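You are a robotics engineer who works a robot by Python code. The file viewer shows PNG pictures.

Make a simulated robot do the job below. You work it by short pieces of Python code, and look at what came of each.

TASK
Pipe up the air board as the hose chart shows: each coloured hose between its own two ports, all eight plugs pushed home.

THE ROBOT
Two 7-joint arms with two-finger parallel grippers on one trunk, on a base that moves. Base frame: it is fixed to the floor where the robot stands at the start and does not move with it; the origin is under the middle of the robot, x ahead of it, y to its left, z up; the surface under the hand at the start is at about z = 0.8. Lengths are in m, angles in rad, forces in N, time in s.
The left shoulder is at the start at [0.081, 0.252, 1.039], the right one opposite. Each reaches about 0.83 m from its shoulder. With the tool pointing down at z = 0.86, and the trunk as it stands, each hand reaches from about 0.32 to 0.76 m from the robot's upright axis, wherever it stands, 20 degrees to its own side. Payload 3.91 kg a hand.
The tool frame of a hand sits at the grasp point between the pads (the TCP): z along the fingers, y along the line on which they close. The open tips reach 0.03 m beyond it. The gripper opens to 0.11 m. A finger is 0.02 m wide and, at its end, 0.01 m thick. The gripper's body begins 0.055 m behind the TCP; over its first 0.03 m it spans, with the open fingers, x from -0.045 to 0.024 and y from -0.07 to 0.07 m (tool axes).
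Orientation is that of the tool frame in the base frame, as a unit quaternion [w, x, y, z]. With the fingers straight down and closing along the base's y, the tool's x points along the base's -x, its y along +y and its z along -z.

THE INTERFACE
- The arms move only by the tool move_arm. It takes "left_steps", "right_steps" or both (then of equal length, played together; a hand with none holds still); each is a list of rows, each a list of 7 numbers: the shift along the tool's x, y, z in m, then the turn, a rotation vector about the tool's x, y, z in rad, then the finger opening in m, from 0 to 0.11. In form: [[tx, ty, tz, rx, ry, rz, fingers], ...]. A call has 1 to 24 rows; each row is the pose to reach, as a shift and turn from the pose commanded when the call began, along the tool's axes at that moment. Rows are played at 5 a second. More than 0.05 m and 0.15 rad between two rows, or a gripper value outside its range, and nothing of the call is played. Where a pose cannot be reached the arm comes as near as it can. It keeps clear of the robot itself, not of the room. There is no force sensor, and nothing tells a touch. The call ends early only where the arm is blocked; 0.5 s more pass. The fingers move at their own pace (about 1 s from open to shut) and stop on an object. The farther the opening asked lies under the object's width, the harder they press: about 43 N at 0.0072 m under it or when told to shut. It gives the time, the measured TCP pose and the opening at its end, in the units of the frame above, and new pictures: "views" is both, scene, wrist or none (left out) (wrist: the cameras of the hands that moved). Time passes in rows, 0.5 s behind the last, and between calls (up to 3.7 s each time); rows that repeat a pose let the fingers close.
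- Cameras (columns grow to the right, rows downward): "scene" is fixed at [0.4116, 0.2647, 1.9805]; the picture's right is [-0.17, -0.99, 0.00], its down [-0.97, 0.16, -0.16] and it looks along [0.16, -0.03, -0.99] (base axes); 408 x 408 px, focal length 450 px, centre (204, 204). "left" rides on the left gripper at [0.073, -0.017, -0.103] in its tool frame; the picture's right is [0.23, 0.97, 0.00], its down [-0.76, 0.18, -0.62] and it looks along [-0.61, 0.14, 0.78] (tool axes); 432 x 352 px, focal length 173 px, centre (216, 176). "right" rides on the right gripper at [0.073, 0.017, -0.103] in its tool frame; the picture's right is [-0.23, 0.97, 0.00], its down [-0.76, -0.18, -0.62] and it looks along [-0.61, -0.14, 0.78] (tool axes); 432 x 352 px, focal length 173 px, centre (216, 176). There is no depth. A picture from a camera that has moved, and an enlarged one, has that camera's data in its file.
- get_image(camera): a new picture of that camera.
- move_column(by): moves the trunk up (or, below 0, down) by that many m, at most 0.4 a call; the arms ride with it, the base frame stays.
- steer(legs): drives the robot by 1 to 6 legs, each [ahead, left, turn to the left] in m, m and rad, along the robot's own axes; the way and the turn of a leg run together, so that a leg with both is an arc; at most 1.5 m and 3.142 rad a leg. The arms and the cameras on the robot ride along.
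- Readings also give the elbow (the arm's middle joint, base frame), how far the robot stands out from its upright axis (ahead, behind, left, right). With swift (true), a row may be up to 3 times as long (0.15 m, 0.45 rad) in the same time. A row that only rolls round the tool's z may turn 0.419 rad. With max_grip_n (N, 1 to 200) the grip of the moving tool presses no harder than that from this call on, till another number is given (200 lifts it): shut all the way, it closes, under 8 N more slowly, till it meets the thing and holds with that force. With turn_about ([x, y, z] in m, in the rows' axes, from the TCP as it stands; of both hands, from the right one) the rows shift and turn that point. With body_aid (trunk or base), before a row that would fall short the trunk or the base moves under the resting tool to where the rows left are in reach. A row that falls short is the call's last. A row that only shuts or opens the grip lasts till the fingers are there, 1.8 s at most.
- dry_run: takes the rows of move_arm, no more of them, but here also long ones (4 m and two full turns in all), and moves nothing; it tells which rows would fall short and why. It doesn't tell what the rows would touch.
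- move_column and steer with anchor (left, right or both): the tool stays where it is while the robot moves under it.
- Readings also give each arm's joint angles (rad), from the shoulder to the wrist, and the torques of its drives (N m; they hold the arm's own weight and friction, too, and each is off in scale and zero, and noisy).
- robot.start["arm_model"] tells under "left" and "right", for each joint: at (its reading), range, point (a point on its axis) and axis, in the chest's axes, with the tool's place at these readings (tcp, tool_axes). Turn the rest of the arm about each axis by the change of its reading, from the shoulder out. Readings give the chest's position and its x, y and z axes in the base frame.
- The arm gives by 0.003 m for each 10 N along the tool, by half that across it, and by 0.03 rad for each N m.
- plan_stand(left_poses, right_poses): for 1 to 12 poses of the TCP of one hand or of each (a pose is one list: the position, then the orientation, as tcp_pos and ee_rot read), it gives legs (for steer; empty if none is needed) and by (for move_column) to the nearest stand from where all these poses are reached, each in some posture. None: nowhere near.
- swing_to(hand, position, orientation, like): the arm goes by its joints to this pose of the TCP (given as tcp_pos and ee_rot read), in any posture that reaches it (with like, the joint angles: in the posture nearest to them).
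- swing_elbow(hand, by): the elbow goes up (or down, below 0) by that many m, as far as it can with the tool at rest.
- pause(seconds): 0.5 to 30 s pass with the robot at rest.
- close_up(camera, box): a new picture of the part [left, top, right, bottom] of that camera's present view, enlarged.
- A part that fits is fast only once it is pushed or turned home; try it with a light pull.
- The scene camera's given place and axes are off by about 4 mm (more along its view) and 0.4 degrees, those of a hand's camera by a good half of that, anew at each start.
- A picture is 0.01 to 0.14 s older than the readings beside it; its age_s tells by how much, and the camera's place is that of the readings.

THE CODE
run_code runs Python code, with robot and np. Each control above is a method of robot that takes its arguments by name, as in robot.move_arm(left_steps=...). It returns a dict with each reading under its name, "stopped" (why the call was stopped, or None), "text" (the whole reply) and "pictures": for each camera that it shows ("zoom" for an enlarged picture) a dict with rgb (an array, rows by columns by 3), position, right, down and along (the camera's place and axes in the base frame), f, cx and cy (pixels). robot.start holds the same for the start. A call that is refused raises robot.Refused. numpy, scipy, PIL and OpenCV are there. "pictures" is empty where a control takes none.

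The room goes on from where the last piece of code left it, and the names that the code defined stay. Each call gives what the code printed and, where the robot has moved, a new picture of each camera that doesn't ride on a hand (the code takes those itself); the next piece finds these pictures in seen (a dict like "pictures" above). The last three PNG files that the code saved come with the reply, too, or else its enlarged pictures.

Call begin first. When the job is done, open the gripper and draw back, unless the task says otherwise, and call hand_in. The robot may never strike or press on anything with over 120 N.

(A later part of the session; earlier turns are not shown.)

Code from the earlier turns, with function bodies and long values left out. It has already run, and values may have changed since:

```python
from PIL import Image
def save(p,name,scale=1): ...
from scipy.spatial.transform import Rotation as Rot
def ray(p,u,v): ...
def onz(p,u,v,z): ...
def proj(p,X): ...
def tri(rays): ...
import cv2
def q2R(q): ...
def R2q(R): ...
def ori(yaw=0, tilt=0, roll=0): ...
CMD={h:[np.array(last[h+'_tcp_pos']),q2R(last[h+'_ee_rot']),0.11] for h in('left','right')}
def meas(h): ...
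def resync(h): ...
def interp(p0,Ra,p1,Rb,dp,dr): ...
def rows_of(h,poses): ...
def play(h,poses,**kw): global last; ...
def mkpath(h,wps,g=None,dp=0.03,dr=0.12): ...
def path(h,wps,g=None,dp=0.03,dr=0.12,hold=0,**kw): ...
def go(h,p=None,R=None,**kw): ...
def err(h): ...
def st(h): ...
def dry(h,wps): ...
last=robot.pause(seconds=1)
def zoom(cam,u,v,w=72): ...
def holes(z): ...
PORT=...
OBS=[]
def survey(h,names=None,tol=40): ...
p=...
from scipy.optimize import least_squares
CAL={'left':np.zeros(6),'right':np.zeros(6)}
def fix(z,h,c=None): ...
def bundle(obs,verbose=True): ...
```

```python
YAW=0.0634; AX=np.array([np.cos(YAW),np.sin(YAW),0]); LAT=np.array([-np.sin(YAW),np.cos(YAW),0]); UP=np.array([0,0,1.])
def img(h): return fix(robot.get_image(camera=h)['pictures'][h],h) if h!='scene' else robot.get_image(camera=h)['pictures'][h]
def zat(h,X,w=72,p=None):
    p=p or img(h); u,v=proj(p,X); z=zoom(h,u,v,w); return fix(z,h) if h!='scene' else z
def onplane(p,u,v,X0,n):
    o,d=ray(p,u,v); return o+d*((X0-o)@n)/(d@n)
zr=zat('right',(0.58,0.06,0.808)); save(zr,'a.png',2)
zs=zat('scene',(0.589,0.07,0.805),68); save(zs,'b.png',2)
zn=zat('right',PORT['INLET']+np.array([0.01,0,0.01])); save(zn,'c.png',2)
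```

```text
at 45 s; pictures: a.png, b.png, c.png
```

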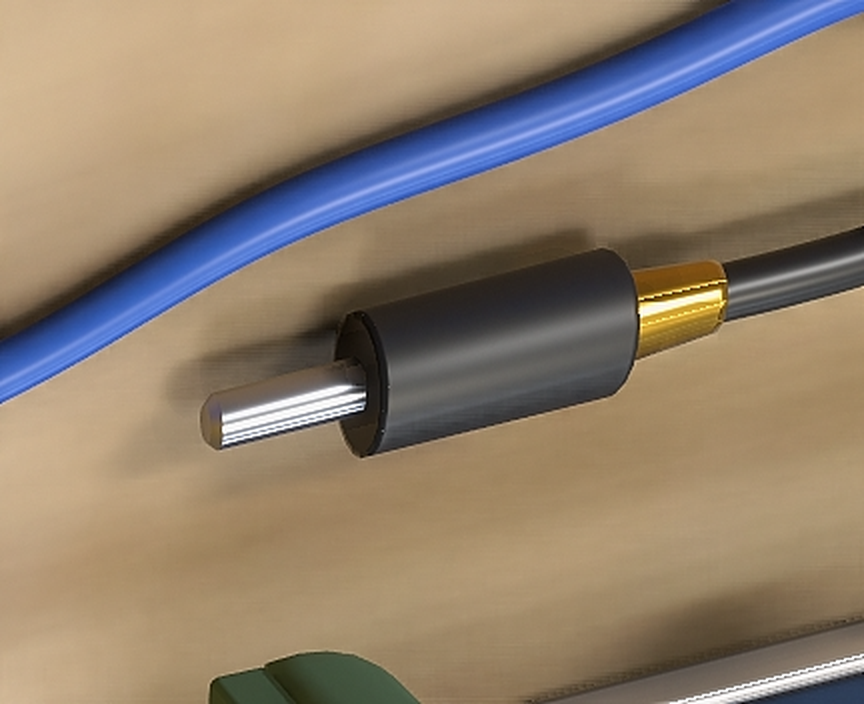

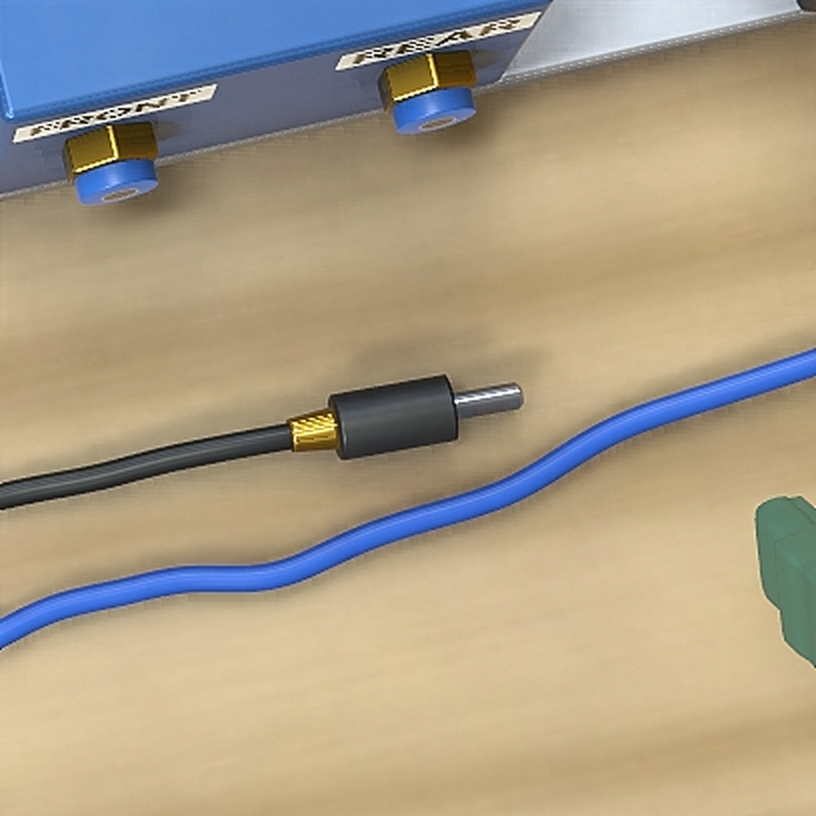

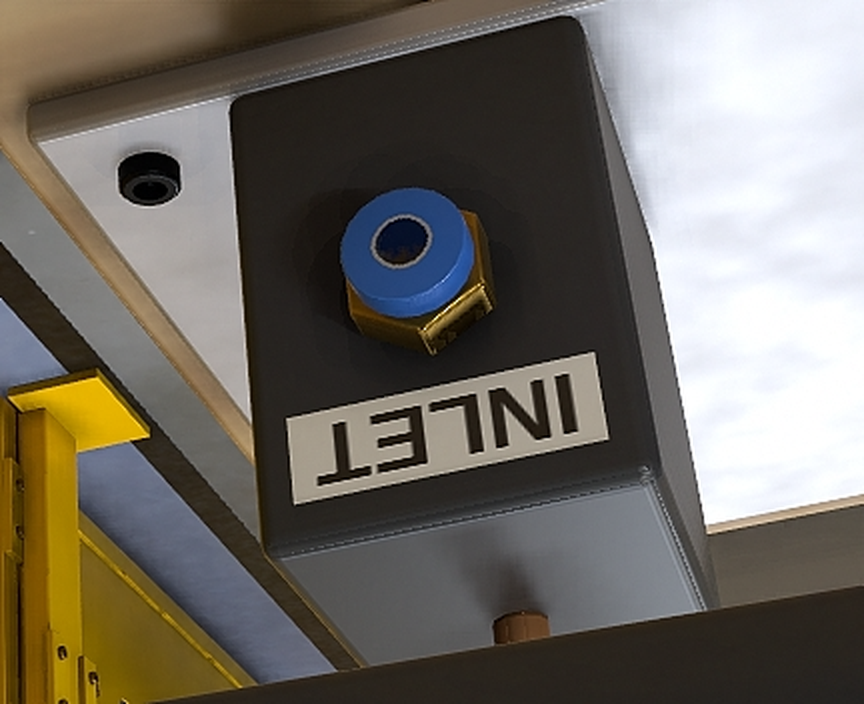

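```python
F0=PORT['INLET']+AX*0.014
for uv in [(270,558),(648,472),(232,98),(578,15)]: print('nozzle corner',onplane(zn,uv[0]/2,uv[1]/2,F0,AX))
AM=robot.start['arm_model']
def chest(): return np.array(last['chest position']),np.array(last['chest axes']).T
def fk(h,q,pts=False):
    m=AM[h]; R=np.eye(3); t=np.zeros(3); P=[]
    for i in range(7):
        a=np.array(m['axis'][i]); a=a/np.linalg.norm(a); c=np.array(m['point'][i])
        P.append(R@c+t)
        Ri=Rot.from_rotvec(a*(q[i]-m['at'][i])).as_matrix()
        t=t+R@(c-Ri@c); R=R@Ri
    cp,cR=chest()
    p=cp+cR@(R@np.array(m['tcp'])+t); Rt=cR@R@np.array(m['tool_axes']).T
    return (p,Rt,[cp+cR@x for x in P]) if pts else (p,Rt)
for h in('left','right'): print(fk(h,last[h+'_joint angles'])[0],meas(h)[0],np.abs(fk(h,last[h+'_joint angles'])[1]-meas(h)[1]).max())
def ik(h,p,R,q0,w=0.01):
    lo,hi=np.array(AM[h]['range']).T
    def f(q):
        a,b=fk(h,q); return np.concatenate([(a-p)*10,Rot.from_matrix(b@R.T).as_rotvec()*3,w*(q-q0)])
    s=least_squares(f,np.clip(q0,lo+0.06,hi-0.06),bounds=(lo+0.05,hi-0.05))
    return s.x,np.linalg.norm(s.fun[:6])
rng=np.random.default_rng(0); lo,hi=np.array(AM['left']['range']).T
for k in range(14):
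    q,e=ik('left',np.array([0.585,0.06,0.83]),ori(-np.pi/2+0.05),rng.uniform(lo,hi),0.001)
    if e<0.01: print(q.round(2),fk('left',q,True)[2][3])
```

```text
nozzle corner [ 0.6628 -0.0924  0.8834]
nozzle corner [ 0.6595 -0.041   0.8821]
nozzle corner [ 0.6628 -0.0928  0.8072]
nozzle corner [ 0.6594 -0.0394  0.8078]
[0.4801 0.5014 0.9188] [0.4794 0.5012 0.9194] 0.0018762715370922861
[ 0.5215 -0.0498  0.9304] [ 0.5198 -0.0515  0.9302] 0.0009697583364663637
[ 2.66 -0.01 -2.52  1.34 -0.68  0.95  2.4 ] [0.3851 0.232  1.1802]
[ 1.73  0.15 -0.94  1.34 -2.15  1.96  2.56] [0.3921 0.2789 0.9195]
[ 1.73  0.15 -0.94  1.34  0.99 -1.96 -0.59] [0.3921 0.2789 0.9195]
at 45 s; pictures: none, as the robot has not moved
```

```python
from PIL import ImageDraw
def draw(z,name,segs=(),pts=(),sc=2,col=(255,0,255)):
    im=Image.fromarray(np.asarray(z['rgb']).astype(np.uint8)); im=im.resize((im.width*sc,im.height*sc),Image.LANCZOS); d=ImageDraw.Draw(im)
    for s_ in segs: d.line([tuple(proj(z,X)*sc) for X in s_],fill=col,width=1)
    for X in pts:
        u,v=proj(z,X)*sc; d.line([u-6,v,u+6,v],fill=(0,255,0)); d.line([u,v-6,u,v+6],fill=(0,255,0))
    if name: im.save(name)
    return im
def tile(ims,name,cols=2):
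    w=max(i.width for i in ims);h_=max(i.height for i in ims); rows=(len(ims)+cols-1)//cols
    o=Image.new('RGB',(w*min(cols,len(ims)),h_*rows))
    for k,i in enumerate(ims): o.paste(i,((k%cols)*w,(k//cols)*h_))
    o.save(name)
for h,nm in(('left','a.png'),('right','b.png')):
    p,R=meas(h); g=last[h+'_grip_width']/2; ims=[]
    for s_ in(-1,1):
        T=lambda x,y,z_: p+R@np.array([x,y,z_])
        z=zat(h,T(0,s_*g,0.022))
        ims.append(draw(z,None,segs=[[T(0.01,s_*g,-0.01),T(0.01,s_*g,0.03),T(-0.01,s_*g,0.03),T(-0.01,s_*g,-0.01)],[T(0.01,s_*g,0.03),T(0.01,s_*(g+0.01),0.03)]]))
    tile(ims,nm)
```

```text
at 45 s; pictures: a.png, b.png
```

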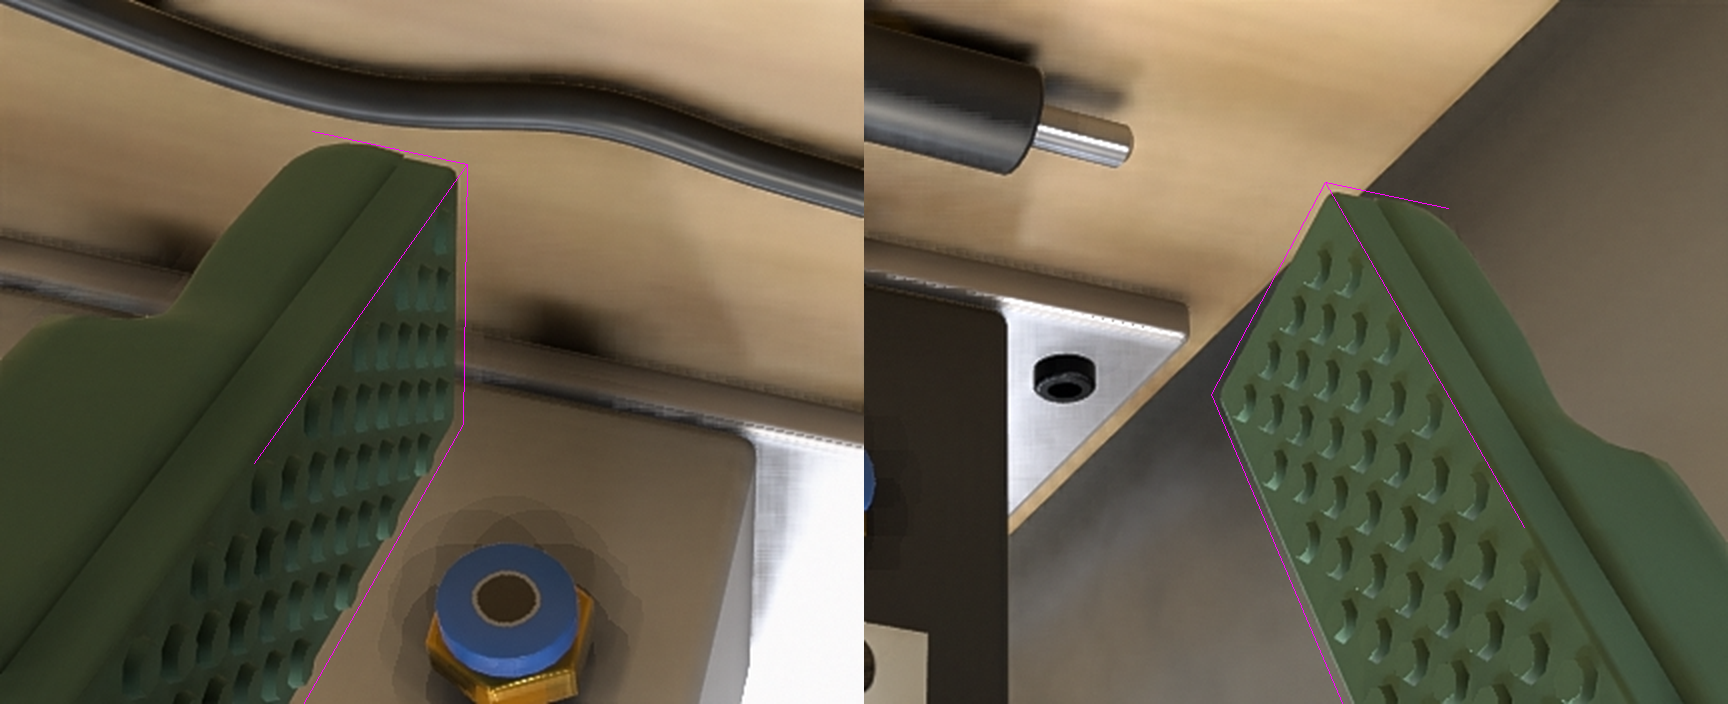

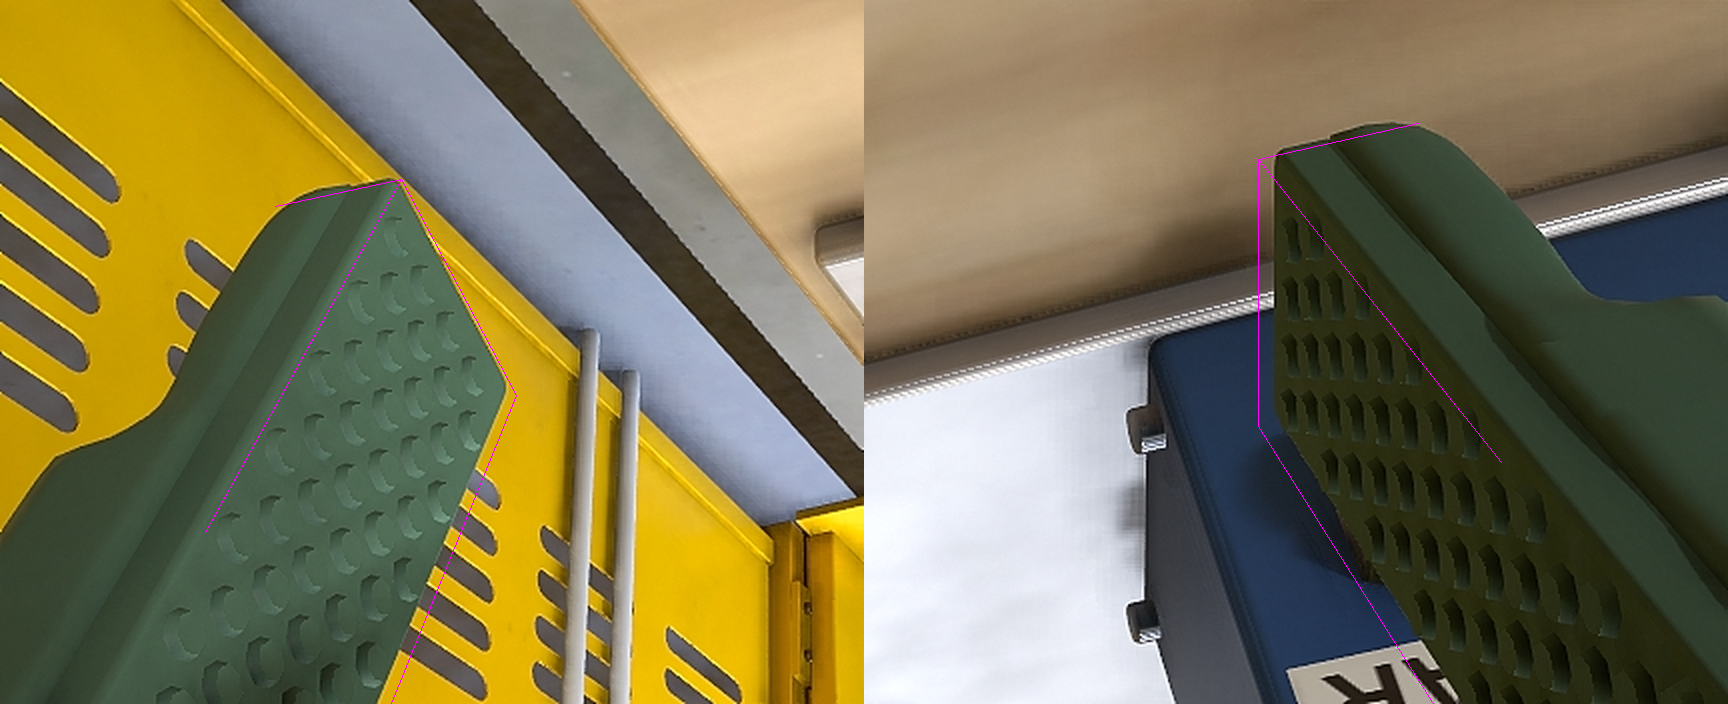

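```python
FOBS=[]
marks={('left',-1):[(457,169),(454,422)],('left',1):[(467,191),(356,398)],('right',-1):[(395,178),(507,387)],('right',1):[(412,150),(411,414)]}
for (h,s_),uvs in marks.items():
    p,R=meas(h); g=last[h+'_grip_width']/2
    pi=img(h); u,v=proj(pi,p+R@np.array([0,s_*g,0.022])); z=zoom(h,u,v); z={k:v for k,v in z.items() if k!='rgb'}
    for x,uv in zip((0.01,-0.01),uvs): FOBS.append(dict(h=h,z=z,X=p+R@np.array([x,s_*g,0.03]),uv=np.array(uv)/2))
def bundle(obs):
    names=list(PORT); views=sorted({(o['h'],o['t']) for o in obs})
    def f(x):
        P={n:x[12+3*i:15+3*i] for i,n in enumerate(names)}; res=[]
        V=x[36:].reshape(-1,6)
        for o in obs:
            z=fix(o['z'],o['h'],x[:6] if o['h']=='left' else x[6:12]); z=fix(z,o['h'],V[views.index((o['h'],o['t']))])
            res+=list((proj(z,P[o['n']])-o['uv'])/0.5)
        for o in FOBS:
            z=fix(o['z'],o['h'],x[:6] if o['h']=='left' else x[6:12]); res+=list((proj(z,o['X'])-o['uv'])/3.5)
        res+=list(x[:12]/np.array(([0.0025]*3+[0.004]*3)*2))
        res+=list((V/np.array([0.0004]*3+[0.0015]*3)).ravel())
        return np.array(res)
    x0=np.concatenate([CAL['left'],CAL['right']]+[PORT[n] for n in names]+[np.zeros(6*len(views))])
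    s=least_squares(f,x0,loss='soft_l1',x_scale=0.001); x=s.x
    sd=np.sqrt(np.diag(np.linalg.pinv(s.jac.T@s.jac)))
    CAL['left'],CAL['right']=x[:6],x[6:12]
    for i,n in enumerate(names): PORT[n]=x[12+3*i:15+3*i]; print(n,PORT[n],(sd[12+3*i:15+3*i]*1000).round(2))
    print(CAL); print('finger res px',(s.fun[2*len(obs):2*len(obs)+2*len(FOBS)]*3.5).round(1))
    return s
s=bundle(OBS)
# scene: ports overlay
ims=[]
for n in('OUT','GRIP','FRONT','INLET'):
    z=zat('scene',PORT[n],68); ims.append(draw(z,None,pts=list(PORT.values()),sc=1))
tile(ims,'a.png')
```

```text
OUT [0.6072 0.565  0.8495] [0.6  0.52 0.77]
SUPPLY [0.6149 0.4356 0.85  ] [0.41 0.35 0.57]
GRIP [0.6181 0.3861 0.8499] [0.39 0.35 0.55]
OPEN [0.6214 0.3365 0.8498] [0.41 0.36 0.54]
BLOW [0.6244 0.2868 0.85  ] [0.46 0.38 0.56]
FRONT [0.6352 0.1226 0.8498] [0.52 0.39 0.6 ]
REAR [0.6401 0.0529 0.8494] [0.57 0.38 0.72]
INLET [ 0.6478 -0.0664  0.8495] [0.58 0.51 0.72]
{'left': array([-0.0028, -0.0001, -0.0012,  0.0003, -0.0013, -0.0021]), 'right': array([-0.0023,  0.0013,  0.003 ,  0.0029, -0.0012,  0.0046])}
finger res px [ 3.1 -1.5  2.7  2.7 -0.5 -2.2 -2.7  0.7  0.8 -1.8  2.8  2.9 -3.6  1.  -3.8  4.3]
at 45 s; pictures: a.png
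```

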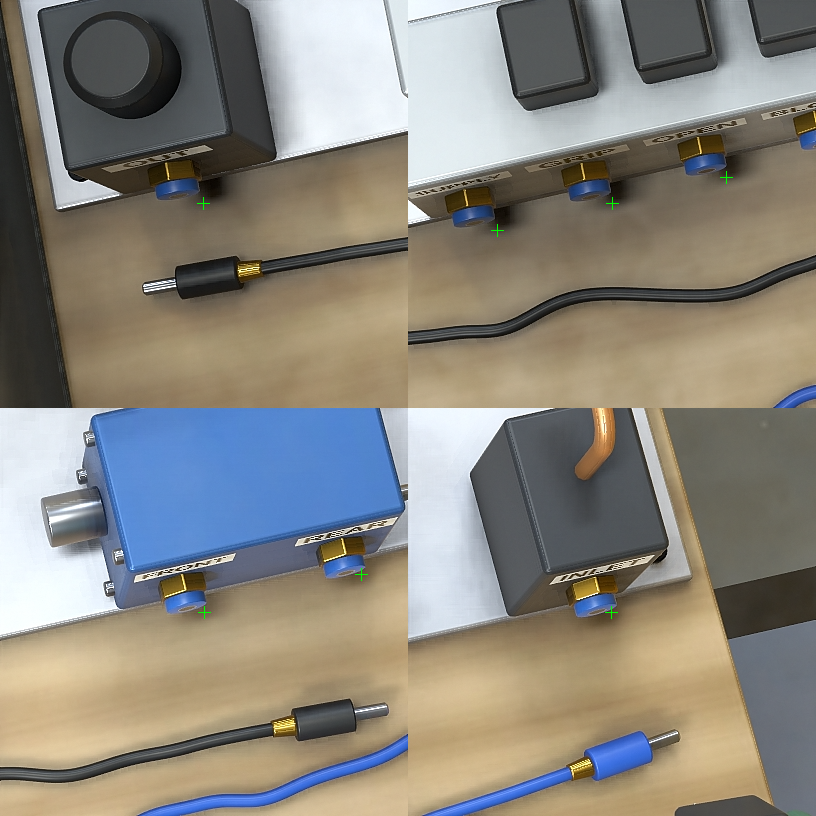

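```python
SOBS=[]
for n,mk in {'OUT':{'OUT':(178,195)},'GRIP':{'SUPPLY':(66,222),'GRIP':(181,196),'OPEN':(296,170)},'FRONT':{'FRONT':(185,200),'REAR':(345,164)},'INLET':{'INLET':(188,204)}}.items():
    z=zat('scene',PORT[n],68)
    for m,uv in mk.items(): SOBS.append((z,PORT[m],np.array(uv)))
def f(c): return np.concatenate([(proj(fix(z,'scene',c),X)-uv)/0.7 for z,X,uv in SOBS]+[c/np.array([0.004,0.004,0.008,0.007,0.007,0.007])])
s=least_squares(f,np.zeros(6),x_scale=0.001); CAL['scene']=s.x; print(s.x,s.fun.round(1))
def img(h): return fix(robot.get_image(camera=h)['pictures'][h],h)
def zat(h,X,w=72,p=None):
    p=p or img(h); u,v=proj(p,X); return fix(zoom(h,u,v,w),h)
zo=fix(SOBS[0][0],'scene'); F0=PORT['OUT']+AX*0.014
print('reg top corners',onplane(zo,65,167,F0,AX),onplane(zo,232,133,F0,AX),onplane(zo,275,160,F0,AX))
zg=fix(SOBS[4][0],'scene'); print('cyl top',onplane(zg,125,164,F0,AX))
print('black L',onz(zo,207,277,0.807),onz(zo,143,288,0.807))
zs2=fix(zs,'scene'); print('black R',onz(zs2,393/2,417/2,0.807),onz(zs2,523/2,394/2,0.807))
# triangulate black R tip, right cam + scene
zr2=zat('right',(0.58,0.06,0.808)); 
print({k:v for k,v in zr.items() if k!='rgb'})
# the earlier zoom used the old calibration: move marks to the new picture's frame through the same box
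print(tri([ray(zr,207/2,421/2),ray(zs2,523/2,394/2)]))
ok=go('left',(0.45,0.33,0.96),ori(np.pi/2*0.9),g=0.025,hold=3); st('left')
ok=go('right',(0.47,0.03,0.99),ori(1.3,0.7),hold=3); st('right')
p=img('right'); save(p,'a.png',2)
z=zat('right',meas('left')[0]+UP*0.05,170); save(z,'b.png',2)
```

```text
[ 0.004  -0.      0.0057 -0.0018  0.0041 -0.0072] [-0.7 -1.7 -0.5  0.7  0.5  0.7  1.   0.7  0.9  0.6 -0.9  0.2 -0.4 -1.3  1.  -0.   0.7 -0.3  0.6 -1. ]
reg top corners [0.6191 0.599  0.8859] [0.6233 0.532  0.8798] [0.6232 0.5338 0.8035]
cyl top [0.6476 0.1488 0.8836]
black L [0.5765 0.5681 0.807 ] [0.5761 0.5959 0.807 ]
black R [0.5849 0.0661 0.807 ] [0.5854 0.037  0.807 ]
{'position': array([ 0.4137, -0.0359,  0.9962]), 'right': array([0.2116, 0.9729, 0.0932]), 'down': array([ 0.4606, -0.1834,  0.8685]), 'along': array([ 0.862 , -0.1409, -0.4869]), 'f': 1038.5, 'cx': -303.9, 'cy': 665.6, 'age_s': 0.027}
(array([0.5851, 0.0373, 0.8053]), [0.0008547295242005167, 0.0008547295242006209])
left t 48.4 p [0.4476 0.33   0.9598] err mm [-2.4  0.  -0.2] rot [ 0.0082 -0.0035  0.0014] g 0.0253 q [0.086, 2.22, 0.571, 2.019, 2.066, -1.316, 2.138] elb [0.2062, 0.5056, 1.2154]
right t 51.5 p [0.4701 0.0302 0.9895] err mm [ 0.1  0.2 -0.5] rot [-0.0056 -0.001  -0.0016] g 0.11 q [2.222, 0.492, -1.335, 1.969, -1.56, 1.11, -2.922] elb [0.3862, -0.383, 1.0616]
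at 52 s; pictures: scene, a.png, b.png
```

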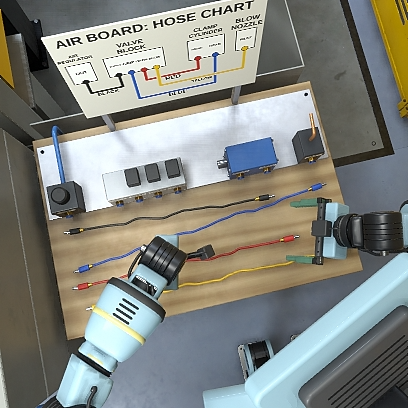

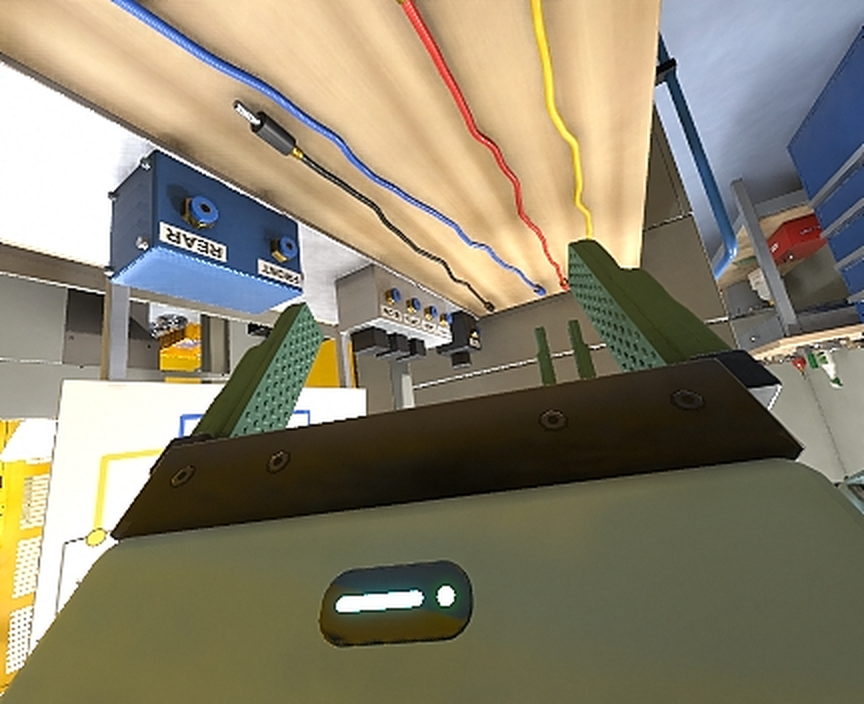

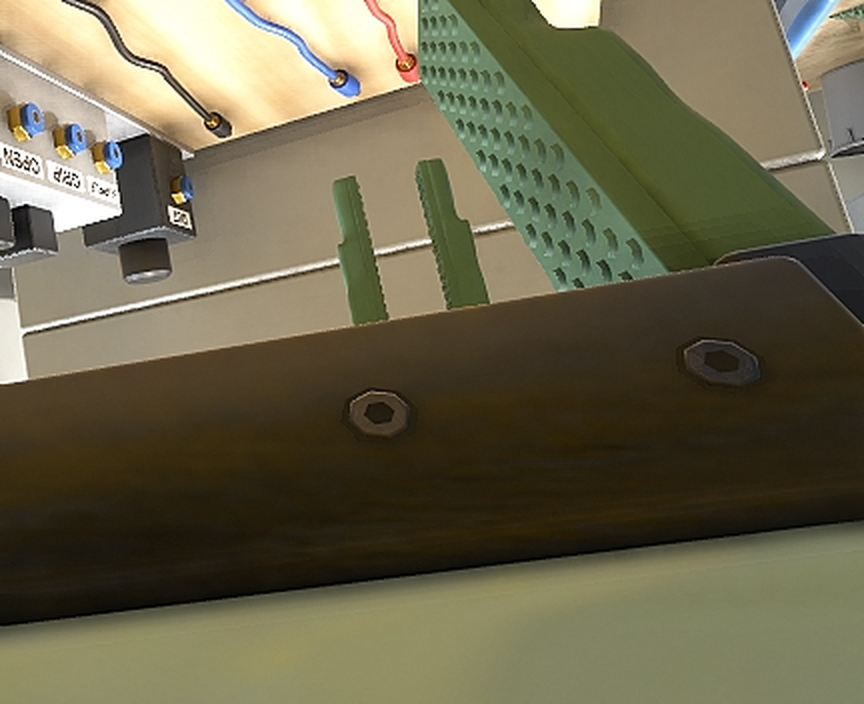

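```python
zR=z; pR=p
p_,R_=meas('right')
for uv in [(112,538),(803,457),(170,440),(720,357)]:
    X=onplane(pR,uv[0]/2,uv[1]/2,p_+R_[:,2]*-0.055,R_[:,2]); print('rail',R_.T@(X-p_))
zs3=fix(robot.close_up(camera='scene',box=[0,100,200,408])['pictures']['zoom'],'scene'); save(zs3,'a.png',2)
pL=img('left'); save(pL,'b.png',2)
```

```text
rail [-0.0096 -0.1001 -0.055 ]
rail [-0.0126  0.0788 -0.055 ]
rail [ 0.0256 -0.0528 -0.055 ]
rail [ 0.0231  0.053  -0.055 ]
at 52 s; pictures: a.png, b.png
```

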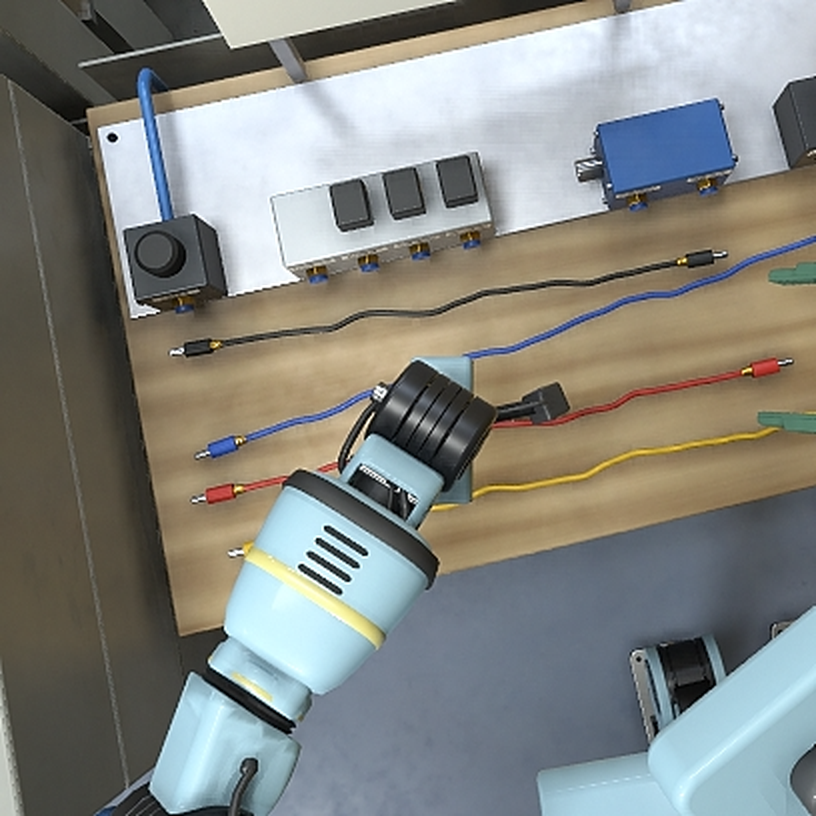

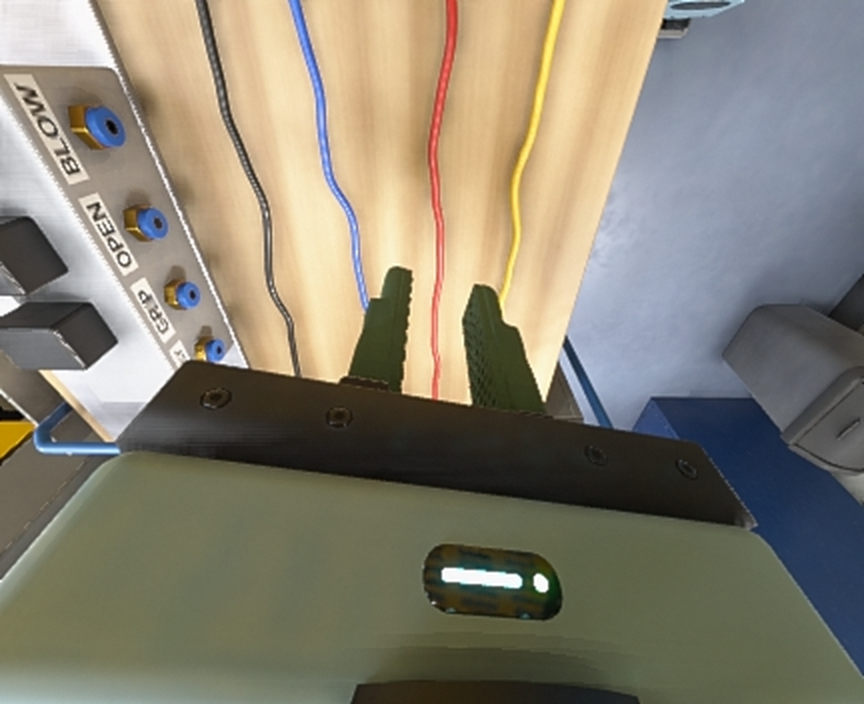

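```python
o,d1=ray(zR,11,166); _,d2=ray(zR,407.5,78.5); n_=np.cross(d1,d2)
for uv in[(10,82),(126,785)]: print('seam',onplane(zs3,uv[0]/2,uv[1]/2,o,n_))
print('table edge',onz(zs3,45,54,0.8),onz(zs3,89,317,0.8))
q=np.array([2.3,0.3,-1.55,1.5,-1.47,1.65,1.0])
for pos,R in [((0.48,0.28,1.0),ori(0)),((0.585,0.066,0.9),ori(-1.55)),((0.585,0.066,0.832),ori(-1.55)),((0.54,0.25,0.88),ori(-0.7)),((0.58,0.433,0.875),ori(YAW)),((0.6,0.435,0.875),ori(YAW)),((0.59,0.565,0.875),ori(YAW)),((0.53,0.565,0.832),ori(1.57)),((0.43,0.565,0.832),ori(1.57)),((0.375,0.54,0.832),ori(1.57))]:
    q,e=ik('left',np.array(pos),R,q,0.02); print(pos,q.round(2),round(e,4),fk('left',q,True)[2][3])
```

```text
seam [0.8323 0.6809 0.9165]
seam [0.2047 0.6409 0.9172]
table edge [0.8382 0.6495 0.8   ] [0.3093 0.6198 0.8   ]
(0.48, 0.28, 1.0) [ 2.27  0.93 -1.24  1.88 -1.37  1.95 -2.15] 0.0006 [0.3011 0.5018 1.0717]
(0.585, 0.066, 0.9) [ 2.45  0.34 -1.83  1.82 -1.57  1.35 -2.95] 1.324 [0.3935 0.3362 1.1229]
(0.585, 0.066, 0.832) [ 2.59  0.22 -2.23  1.83 -1.57  0.92 -2.95] 1.1982 [0.3889 0.3015 1.1589]
(0.54, 0.25, 0.88) [ 2.5   0.79 -1.94  1.74 -1.35  1.41 -2.95] 0.0011 [0.3256 0.4677 1.1126]
(0.58, 0.433, 0.875) [ 2.5   0.97 -2.02  1.39 -1.35  1.45 -2.72] 0.0 [0.2833 0.5123 1.0949]
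(0.6, 0.435, 0.875) [ 2.47  0.91 -2.01  1.27 -1.33  1.45 -2.77] 0.0001 [0.2996 0.499  1.0941]
(0.59, 0.565, 0.875) [ 2.26  1.08 -1.65  1.15 -1.57  1.58 -2.95] 0.309 [0.2652 0.531  1.0534]
(0.53, 0.565, 0.832) [ 2.2   1.23 -1.68  1.29 -1.54  1.51 -1.51] 0.0004 [0.2221 0.5554 1.0398]
(0.43, 0.565, 0.832) [ 2.21  1.54 -1.67  1.7  -1.57  1.53 -1.41] 0.0001 [0.1223 0.5838 1.0361]
(0.375, 0.54, 0.832) [ 2.21  1.7  -1.67  1.94 -1.59  1.54 -1.32] 0.0001 [0.0701 0.5861 1.0334]
at 52 s; pictures: none, as the robot has not moved
```

```python
from scipy.ndimage import map_coordinates,gaussian_filter
PL=dict(rb=0.007,hb=0.013,rs=0.003,ls=0.015)
def axis(yaw,pitch): return np.array([np.cos(yaw)*np.cos(pitch),np.sin(yaw)*np.cos(pitch),np.sin(pitch)])
def plug_samples(z,C,a,P=None):
    P=P or PL; o=np.array(z['position']); w=o-C; s0=w@a; wp=w-s0*a; D=np.linalg.norm(wp); e1=wp/D; e2=np.cross(a,e1)
    pts=[];tans=[];tags=[]
    def side(r,s1,s2,n,tag):
        th=np.arccos(r/D)
        for sg in(-1,1):
            for s_ in np.linspace(s1,s2,n): pts.append(C+a*s_+r*(np.cos(th)*e1+sg*np.sin(th)*e2)); tans.append(a); tags.append(tag)
    def arc(r,s_,near,n,tag,lim=1.2):
        for t in np.linspace(-lim,lim,n):
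            t=t if near else t+np.pi
            pts.append(C+a*s_+r*(np.cos(t)*e1+np.sin(t)*e2)); tans.append(-np.sin(t)*e1+np.cos(t)*e2); tags.append(tag)
    hb,rb,rs,ls=P['hb'],P['rb'],P['rs'],P['ls']
    side(rb,-hb+0.002,hb-0.002,10,'body')
    hid=max(0,(hb-s0))/D*rb
    side(rs,hb+0.001+hid,hb+ls-0.002,8,'stem')
    arc(rb-0.0003,hb-0.0003,True,9,'front')
    arc(rs-0.0003,hb+ls-0.0003,s0<hb+ls,7,'tip',1.0)
    if s0>-hb: arc(rb-0.0003,-hb+0.0003,True,9,'rear')
    else:
        for t in (1.75,1.95,2.15,-1.75,-1.95,-2.15):
            pts.append(C-a*(hb-0.0003)+(rb-0.0003)*(np.cos(t)*e1+np.sin(t)*e2)); tans.append(-np.sin(t)*e1+np.cos(t)*e2); tags.append('rear')
    return np.array(pts),np.array(tans),tags
def projN(z,X):
    d=X-np.array(z['position']); w=d@np.array(z['along'])
    return np.stack([z['cx']+z['f']*(d@np.array(z['right']))/w, z['cy']+z['f']*(d@np.array(z['down']))/w],-1)
def gradimg(z):
    if 'G' not in z:
        im=np.asarray(z['rgb']).astype(float); z['G']=np.stack([gaussian_filter(im[...,c],0.8) for c in range(3)],-1)
    return z['G']
def edge_resp(z,uv,nn,offs):
    G=gradimg(z); P=uv[:,None,:]+nn[:,None,:]*offs[None,:,None]-0.5
    def samp(Q): return np.stack([map_coordinates(G[...,c],[Q[...,1],Q[...,0]],order=1,mode='nearest') for c in range(3)],-1)
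    return np.linalg.norm(samp(P+nn[:,None,:]*0.8)-samp(P-nn[:,None,:]*0.8),axis=-1)
def uvn(z,C,a,P=None):
    X,T,tags=plug_samples(z,C,a,P); uv=projN(z,X); t=projN(z,X+T*1e-4)-uv; t/=np.linalg.norm(t,axis=1)[:,None]
    return uv,np.stack([-t[:,1],t[:,0]],1),tags
def fit_plug(zs,x0,sig,ranges=(12,8,5,3,2),use=None):
    # x=(Cx,Cy,Cz,yaw,pitch)
    x=np.array(x0,float); x0=x.copy(); sig=np.array(sig)
    for rg in ranges:
        tg=[]
        for k,z in enumerate(zs):
            uv,nn,tags=uvn(z,x[:3],axis(*x[3:])); rr=rg*(0.4 if z['f']>2000 else 1)+0.5; offs=np.arange(-rr,rr+0.01,0.25)
            E=edge_resp(z,uv,nn,offs); E2=np.minimum(E,40+0.15*E)*np.exp(-0.5*(offs/(1.2*rr))**2); j=E2.argmax(1)
            w=np.clip(E[np.arange(len(j)),j]/25,0,1)
            if use and use[k]: w=w*np.array([t in use[k] for t in tags])
            tg.append((uv+nn*offs[j][:,None],nn,w))
        def f(x_):
            res=[]
            for z,(t,nn,w) in zip(zs,tg):
                X,_,_=plug_samples(z,x_[:3],axis(*x_[3:])); uv=projN(z,X)
                if len(uv)!=len(t): uv=np.resize(uv,t.shape)
                r_=((uv-t)*nn).sum(1)*w/max(1,rg/3); res.append(np.sign(r_)*np.sqrt(np.log1p(r_**2)))
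            return np.concatenate(res+[(x_-x0)/sig])
        s=least_squares(f,x,x_scale=[1e-3]*3+[1e-2]*2); x=s.x
    return x
def plug_im(z,x,sc=2):
    im=Image.fromarray(np.asarray(z['rgb']).astype(np.uint8)); im=im.resize((im.width*sc,im.height*sc),Image.LANCZOS); d=ImageDraw.Draw(im)
    uv,_,_=uvn(z,x[:3],axis(*x[3:]))
    for u,v in uv*sc: d.ellipse([u-1.5,v-1.5,u+1.5,v+1.5],fill=(0,255,0))
    return im
def coarse(z,x0,span=0.008,step=0.001,yaws=(-0.1,0,0.1)):
    best=(-1,None)
    for dy in yaws:
        a=axis(x0[3]+dy,x0[4])
        for i in np.arange(-span,span+1e-9,step):
            for j in np.arange(-span,span+1e-9,step):
                C=x0[:3]+np.array([i,j,0]); uv,nn,_=uvn(z,C,a); k=z['f']/np.linalg.norm(C-z['position'])*step/2
                sc=np.minimum(edge_resp(z,uv,nn,np.linspace(-k,k,3)).max(1),45).mean()
                if sc>best[0]: best=(sc,np.array([*C,x0[3]+dy,x0[4]]))
    return best[1]
go('left',(0.47,0.42,1.0),ori(0),g=0.025)
x=np.array([0.5849,0.0661,0.807,-np.pi/2+0.02,0])
zS=zat('scene',x[:3],68); zA=zat('right',x[:3])
dry('right',[((0.55,0.066,0.93),ori(0)),((0.585,0.066,0.9),ori(-1.55)),((0.585,0.066,0.832),ori(-1.55)),((0.54,0.2,0.86),ori(-0.5)),((0.54,0.2,0.832),ori(-0.5))])
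ok=path('right',[((0.55,0.05,0.95),ori(0)),((0.58,0.066,0.90),ori(-1.55))],g=0.03,hold=3); st('right')
zB=zat('right',x[:3]); 
x1=fit_plug([zA,zB],x,[0.005,0.005,0.005,0.1,0.05]); print(x1)
tile([plug_im(zA,x1),plug_im(zB,x1)],'a.png'); plug_im(zS,x1).save('b.png')
```

```text
right hand would fall short: row 4, 5 (row 4: the arm would meet the robot's body; short by 0.096 m and 0.716 rad; no clear posture reaches the last pose from here; it does with the base 0.071 m ahead and 0.071 to the left; it does with the tool turned by [0.454, -0.244, 0.0] rad about the base axes; with body_aid the robot looks for a place from which the rows are in reach)
right t 60.6 p [0.5801 0.0663 0.9   ] err mm [0.1 0.3 0. ] rot [-0.0014 -0.0014 -0.001 ] g 0.0296 q [2.314, -0.103, -1.696, 0.97, -1.36, 1.545, -0.531] elb [0.4062, -0.1885, 1.0908]
[ 0.5835  0.0679  0.8077 -1.4776 -0.0724]
at 61 s; pictures: scene, a.png, b.png
```

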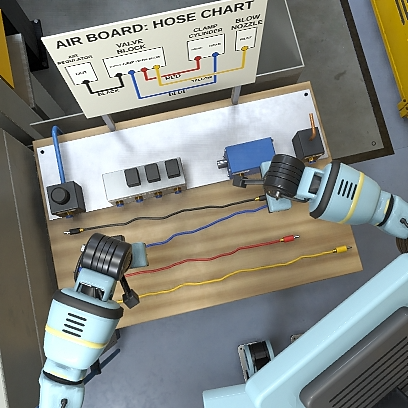

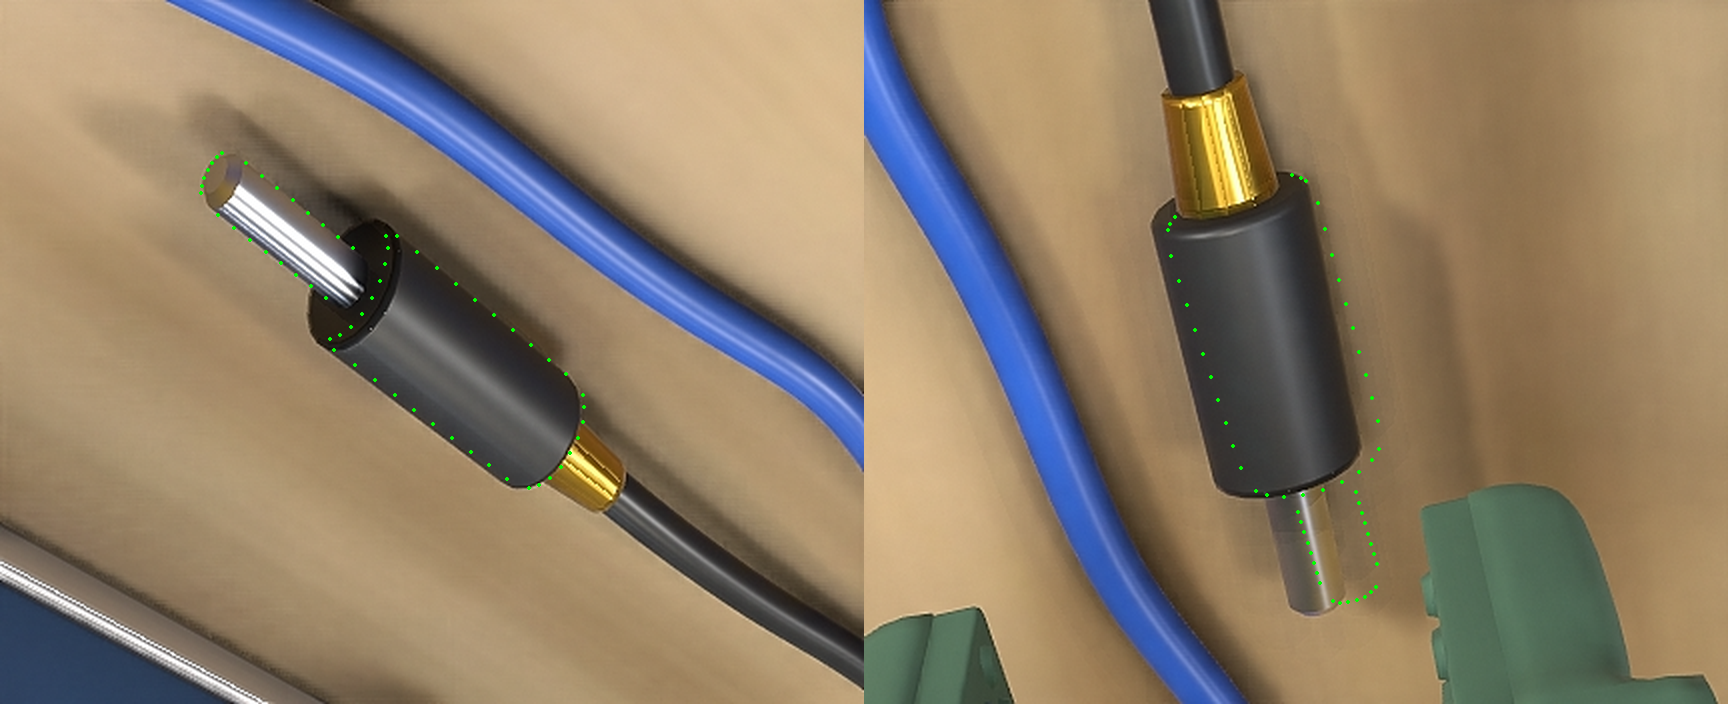

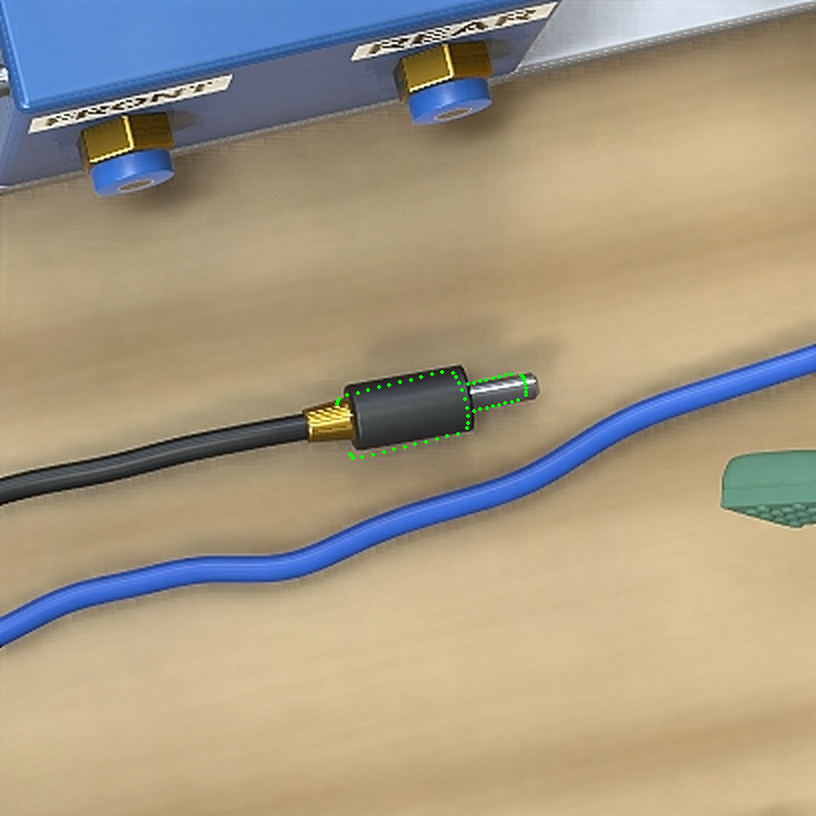

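```python
xs=[]
for z in (zA,zB,zS):
    xc=coarse(z,x,0.005,0.0007,(-0.04,0,0.04)); xf=fit_plug([z],xc,[0.005,0.005,0.00001,0.1,0.0001],ranges=(4,3,2)); xs.append(xf); print(xc,xf)
print(tri([(np.array(z['position']),(xf[:3]-z['position'])/np.linalg.norm(xf[:3]-z['position'])) for z,xf in zip((zA,zB),xs)]))
tile([plug_im(zA,xs[0]),plug_im(zB,xs[1])],'a.png'); plug_im(zS,xs[2]).save('b.png')
for tgt in [((0.56,0.16,0.84),ori(-0.5)),((0.56,0.18,0.84),ori(-0.5)),((0.53,0.15,0.84),ori(-0.5)),((0.56,0.2,0.84),ori(-0.5))]:
    dry('right',[tgt]); dry('left',[tgt])
```

```text
[ 0.5841  0.0688  0.807  -1.5508  0.    ] [ 0.5844  0.0687  0.807  -1.5788  0.    ]
[ 0.582   0.0681  0.807  -1.5508  0.    ] [ 0.582   0.0679  0.807  -1.5551  0.    ]
[ 0.5848  0.066   0.807  -1.5508  0.    ] [ 0.5848  0.0658  0.807  -1.5519 -0.    ]
(array([0.5826, 0.068 , 0.8085]), [0.0007428333956569825, 0.0007428333956571016])
right hand would fall short: row 1 (row 1: the arm would meet the robot's body; short by 0.058 m and 0.541 rad; no clear posture reaches the last pose from here; it does with the base 0.1 m ahead and 0.0 to the left; it does with the tool turned by [0.227, -0.122, 0.0] rad about the base axes; with body_aid the robot looks for a place from which the rows are in reach)
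left hand would fall short: row 1 (row 1: the arm would meet the other arm; short by 0.023 m and 0.035 rad; the last pose is in reach with the trunk moved by -0.05 m; with body_aid the robot looks for a place from which the rows are in reach)
right hand would fall short: row 1 (row 1: the arm would meet the robot's body; short by 0.08 m and 0.646 rad; no clear posture reaches the last pose from here; it does with the base 0.071 m ahead and 0.071 to the left; it does with the tool turned by [0.454, -0.244, 0.0] rad about the base axes; with body_aid the robot looks for a place from which the rows are in reach)
left hand would fall short: row 1 (row 1: the arm would meet the other arm; short by 0.01 m and 0.017 rad; the last pose is in reach with the trunk moved by -0.05 m; with body_aid the robot looks for a place from which the rows are in reach)
right hand would fall short: row 1 (row 1: the arm would meet the robot's body; short by 0.022 m and 0.209 rad; no clear posture reaches the last pose from here; it does with the base 0.1 m ahead and 0.0 to the left; it does with the tool turned by [0.244, 0.07, 0.0] rad about the base axes; with body_aid the robot looks for a place from which the rows are in reach)
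every row is in reach
right hand would fall short: row 1 (row 1: the arm would meet the robot's body; short by 0.099 m and 0.698 rad; no clear posture reaches the last pose from here; it does with the base 0.071 m ahead and 0.071 to the left; it does with the tool turned by [0.454, -0.244, 0.0] rad about the base axes; with body_aid the robot looks for a place from which the rows are in reach)
every row is in reach
at 61 s; pictures: scene, a.png, b.png
```

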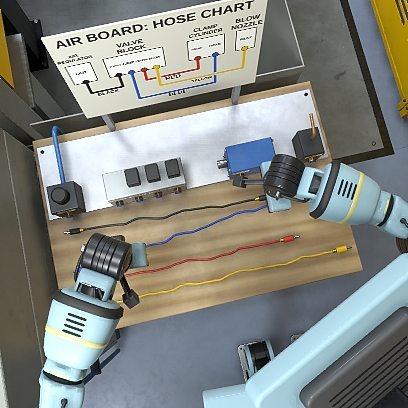

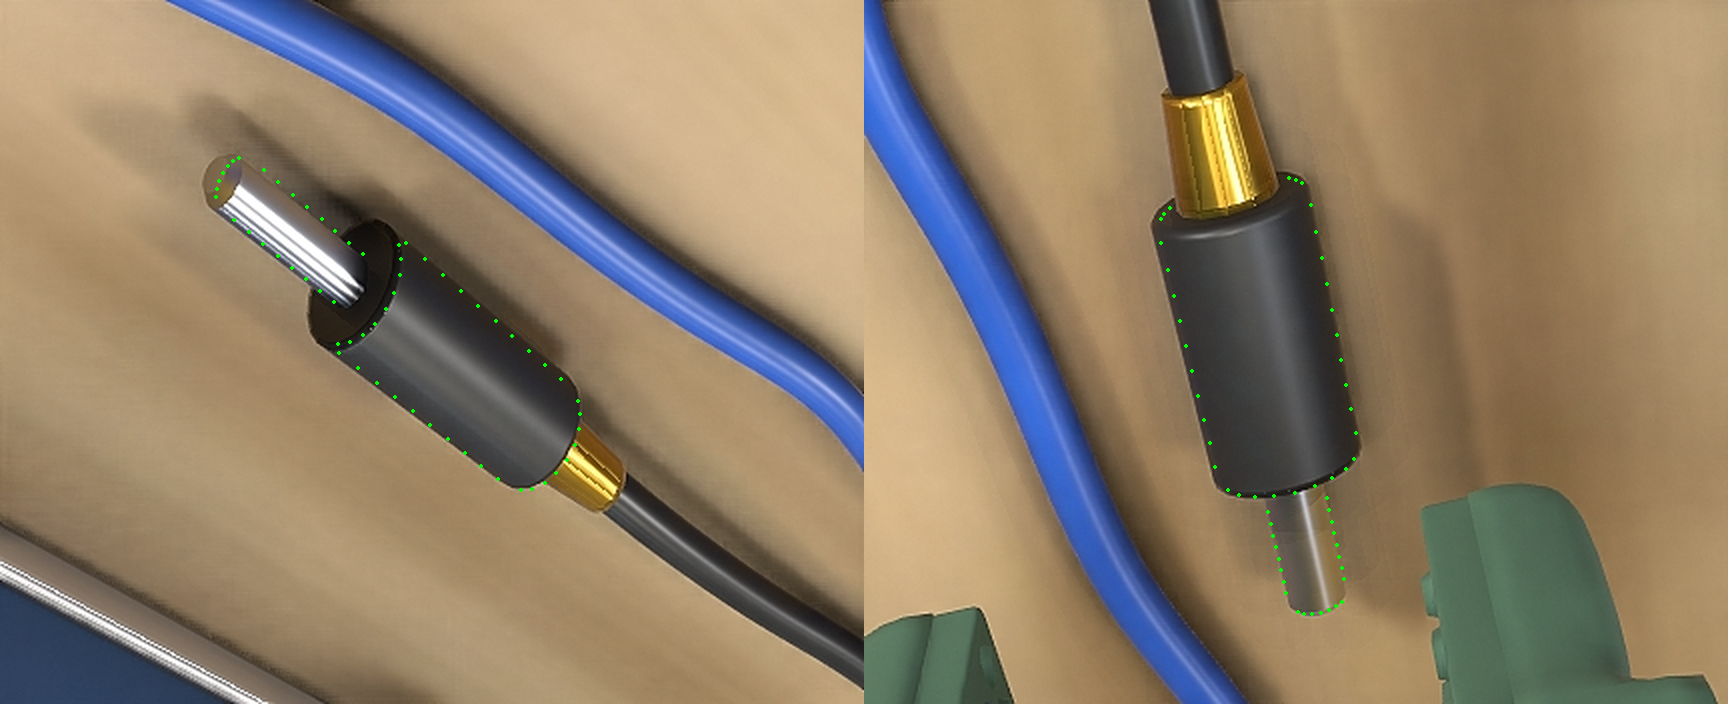

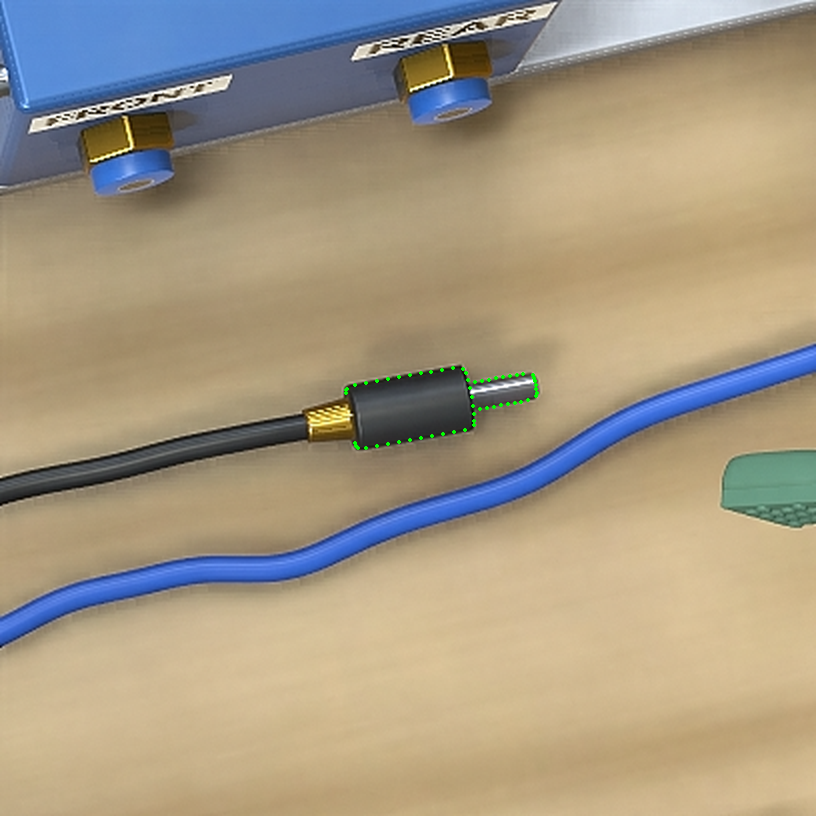

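```python
PL.update(rb=0.00725,hb=0.013,ls=0.0153)
def servo(h,p,R,n=2,tol=0.0004,**kw):
    # correct the commanded pose till the measured one is p,R
    for i in range(n):
        pm,Rm=meas(h); e=np.array(p)-pm; dR=R@Rm.T; rv=Rot.from_matrix(dR).as_rotvec()
        if np.linalg.norm(e)<tol and np.linalg.norm(rv)<0.006: break
        if np.linalg.norm(e)>0.008: print('large error',e); break
        go(h,CMD[h][0]+e,(dR if np.linalg.norm(rv)>0.006 else np.eye(3))@CMD[h][1],hold=2,**kw)
def intool(h,x):
    p,R=meas(h); a=R.T@axis(*x[3:]); return R.T@(x[:3]-p),a
x=xs[1].copy(); x[2]=0.8075
a=axis(x[3],0); tgt=np.array([*(x[:3]-a*0.001)[:2],0.853])
go('right',tgt,ori(x[3]),g=0.021,hold=3); st('right')
z=zat('right',x[:3]); xc=coarse(z,x,0.003,0.0005,(0,)); x=fit_plug([z],xc,[0.005,0.005,0.00001,0.1,0.0001],ranges=(5,3,2)); print(x,intool('right',x))
plug_im(z,x).save('a.png'); save(img('right'),'b.png',2)
```

```text
right t 61.7 p [0.581  0.0678 0.854 ] err mm [-1.  -1.1  1. ] rot [-0.0014 -0.0014  0.0041] g 0.0206 q [2.243, -0.11, -1.731, 0.97, -1.401, 1.48, -0.525] elb [0.4076, -0.185, 1.0693]
[ 0.5833  0.068   0.8075 -1.5505 -0.    ] (array([0.0002, 0.0022, 0.0465]), array([-1.    ,  0.0005,  0.0014]))
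at 62 s; pictures: scene, a.png, b.png
```

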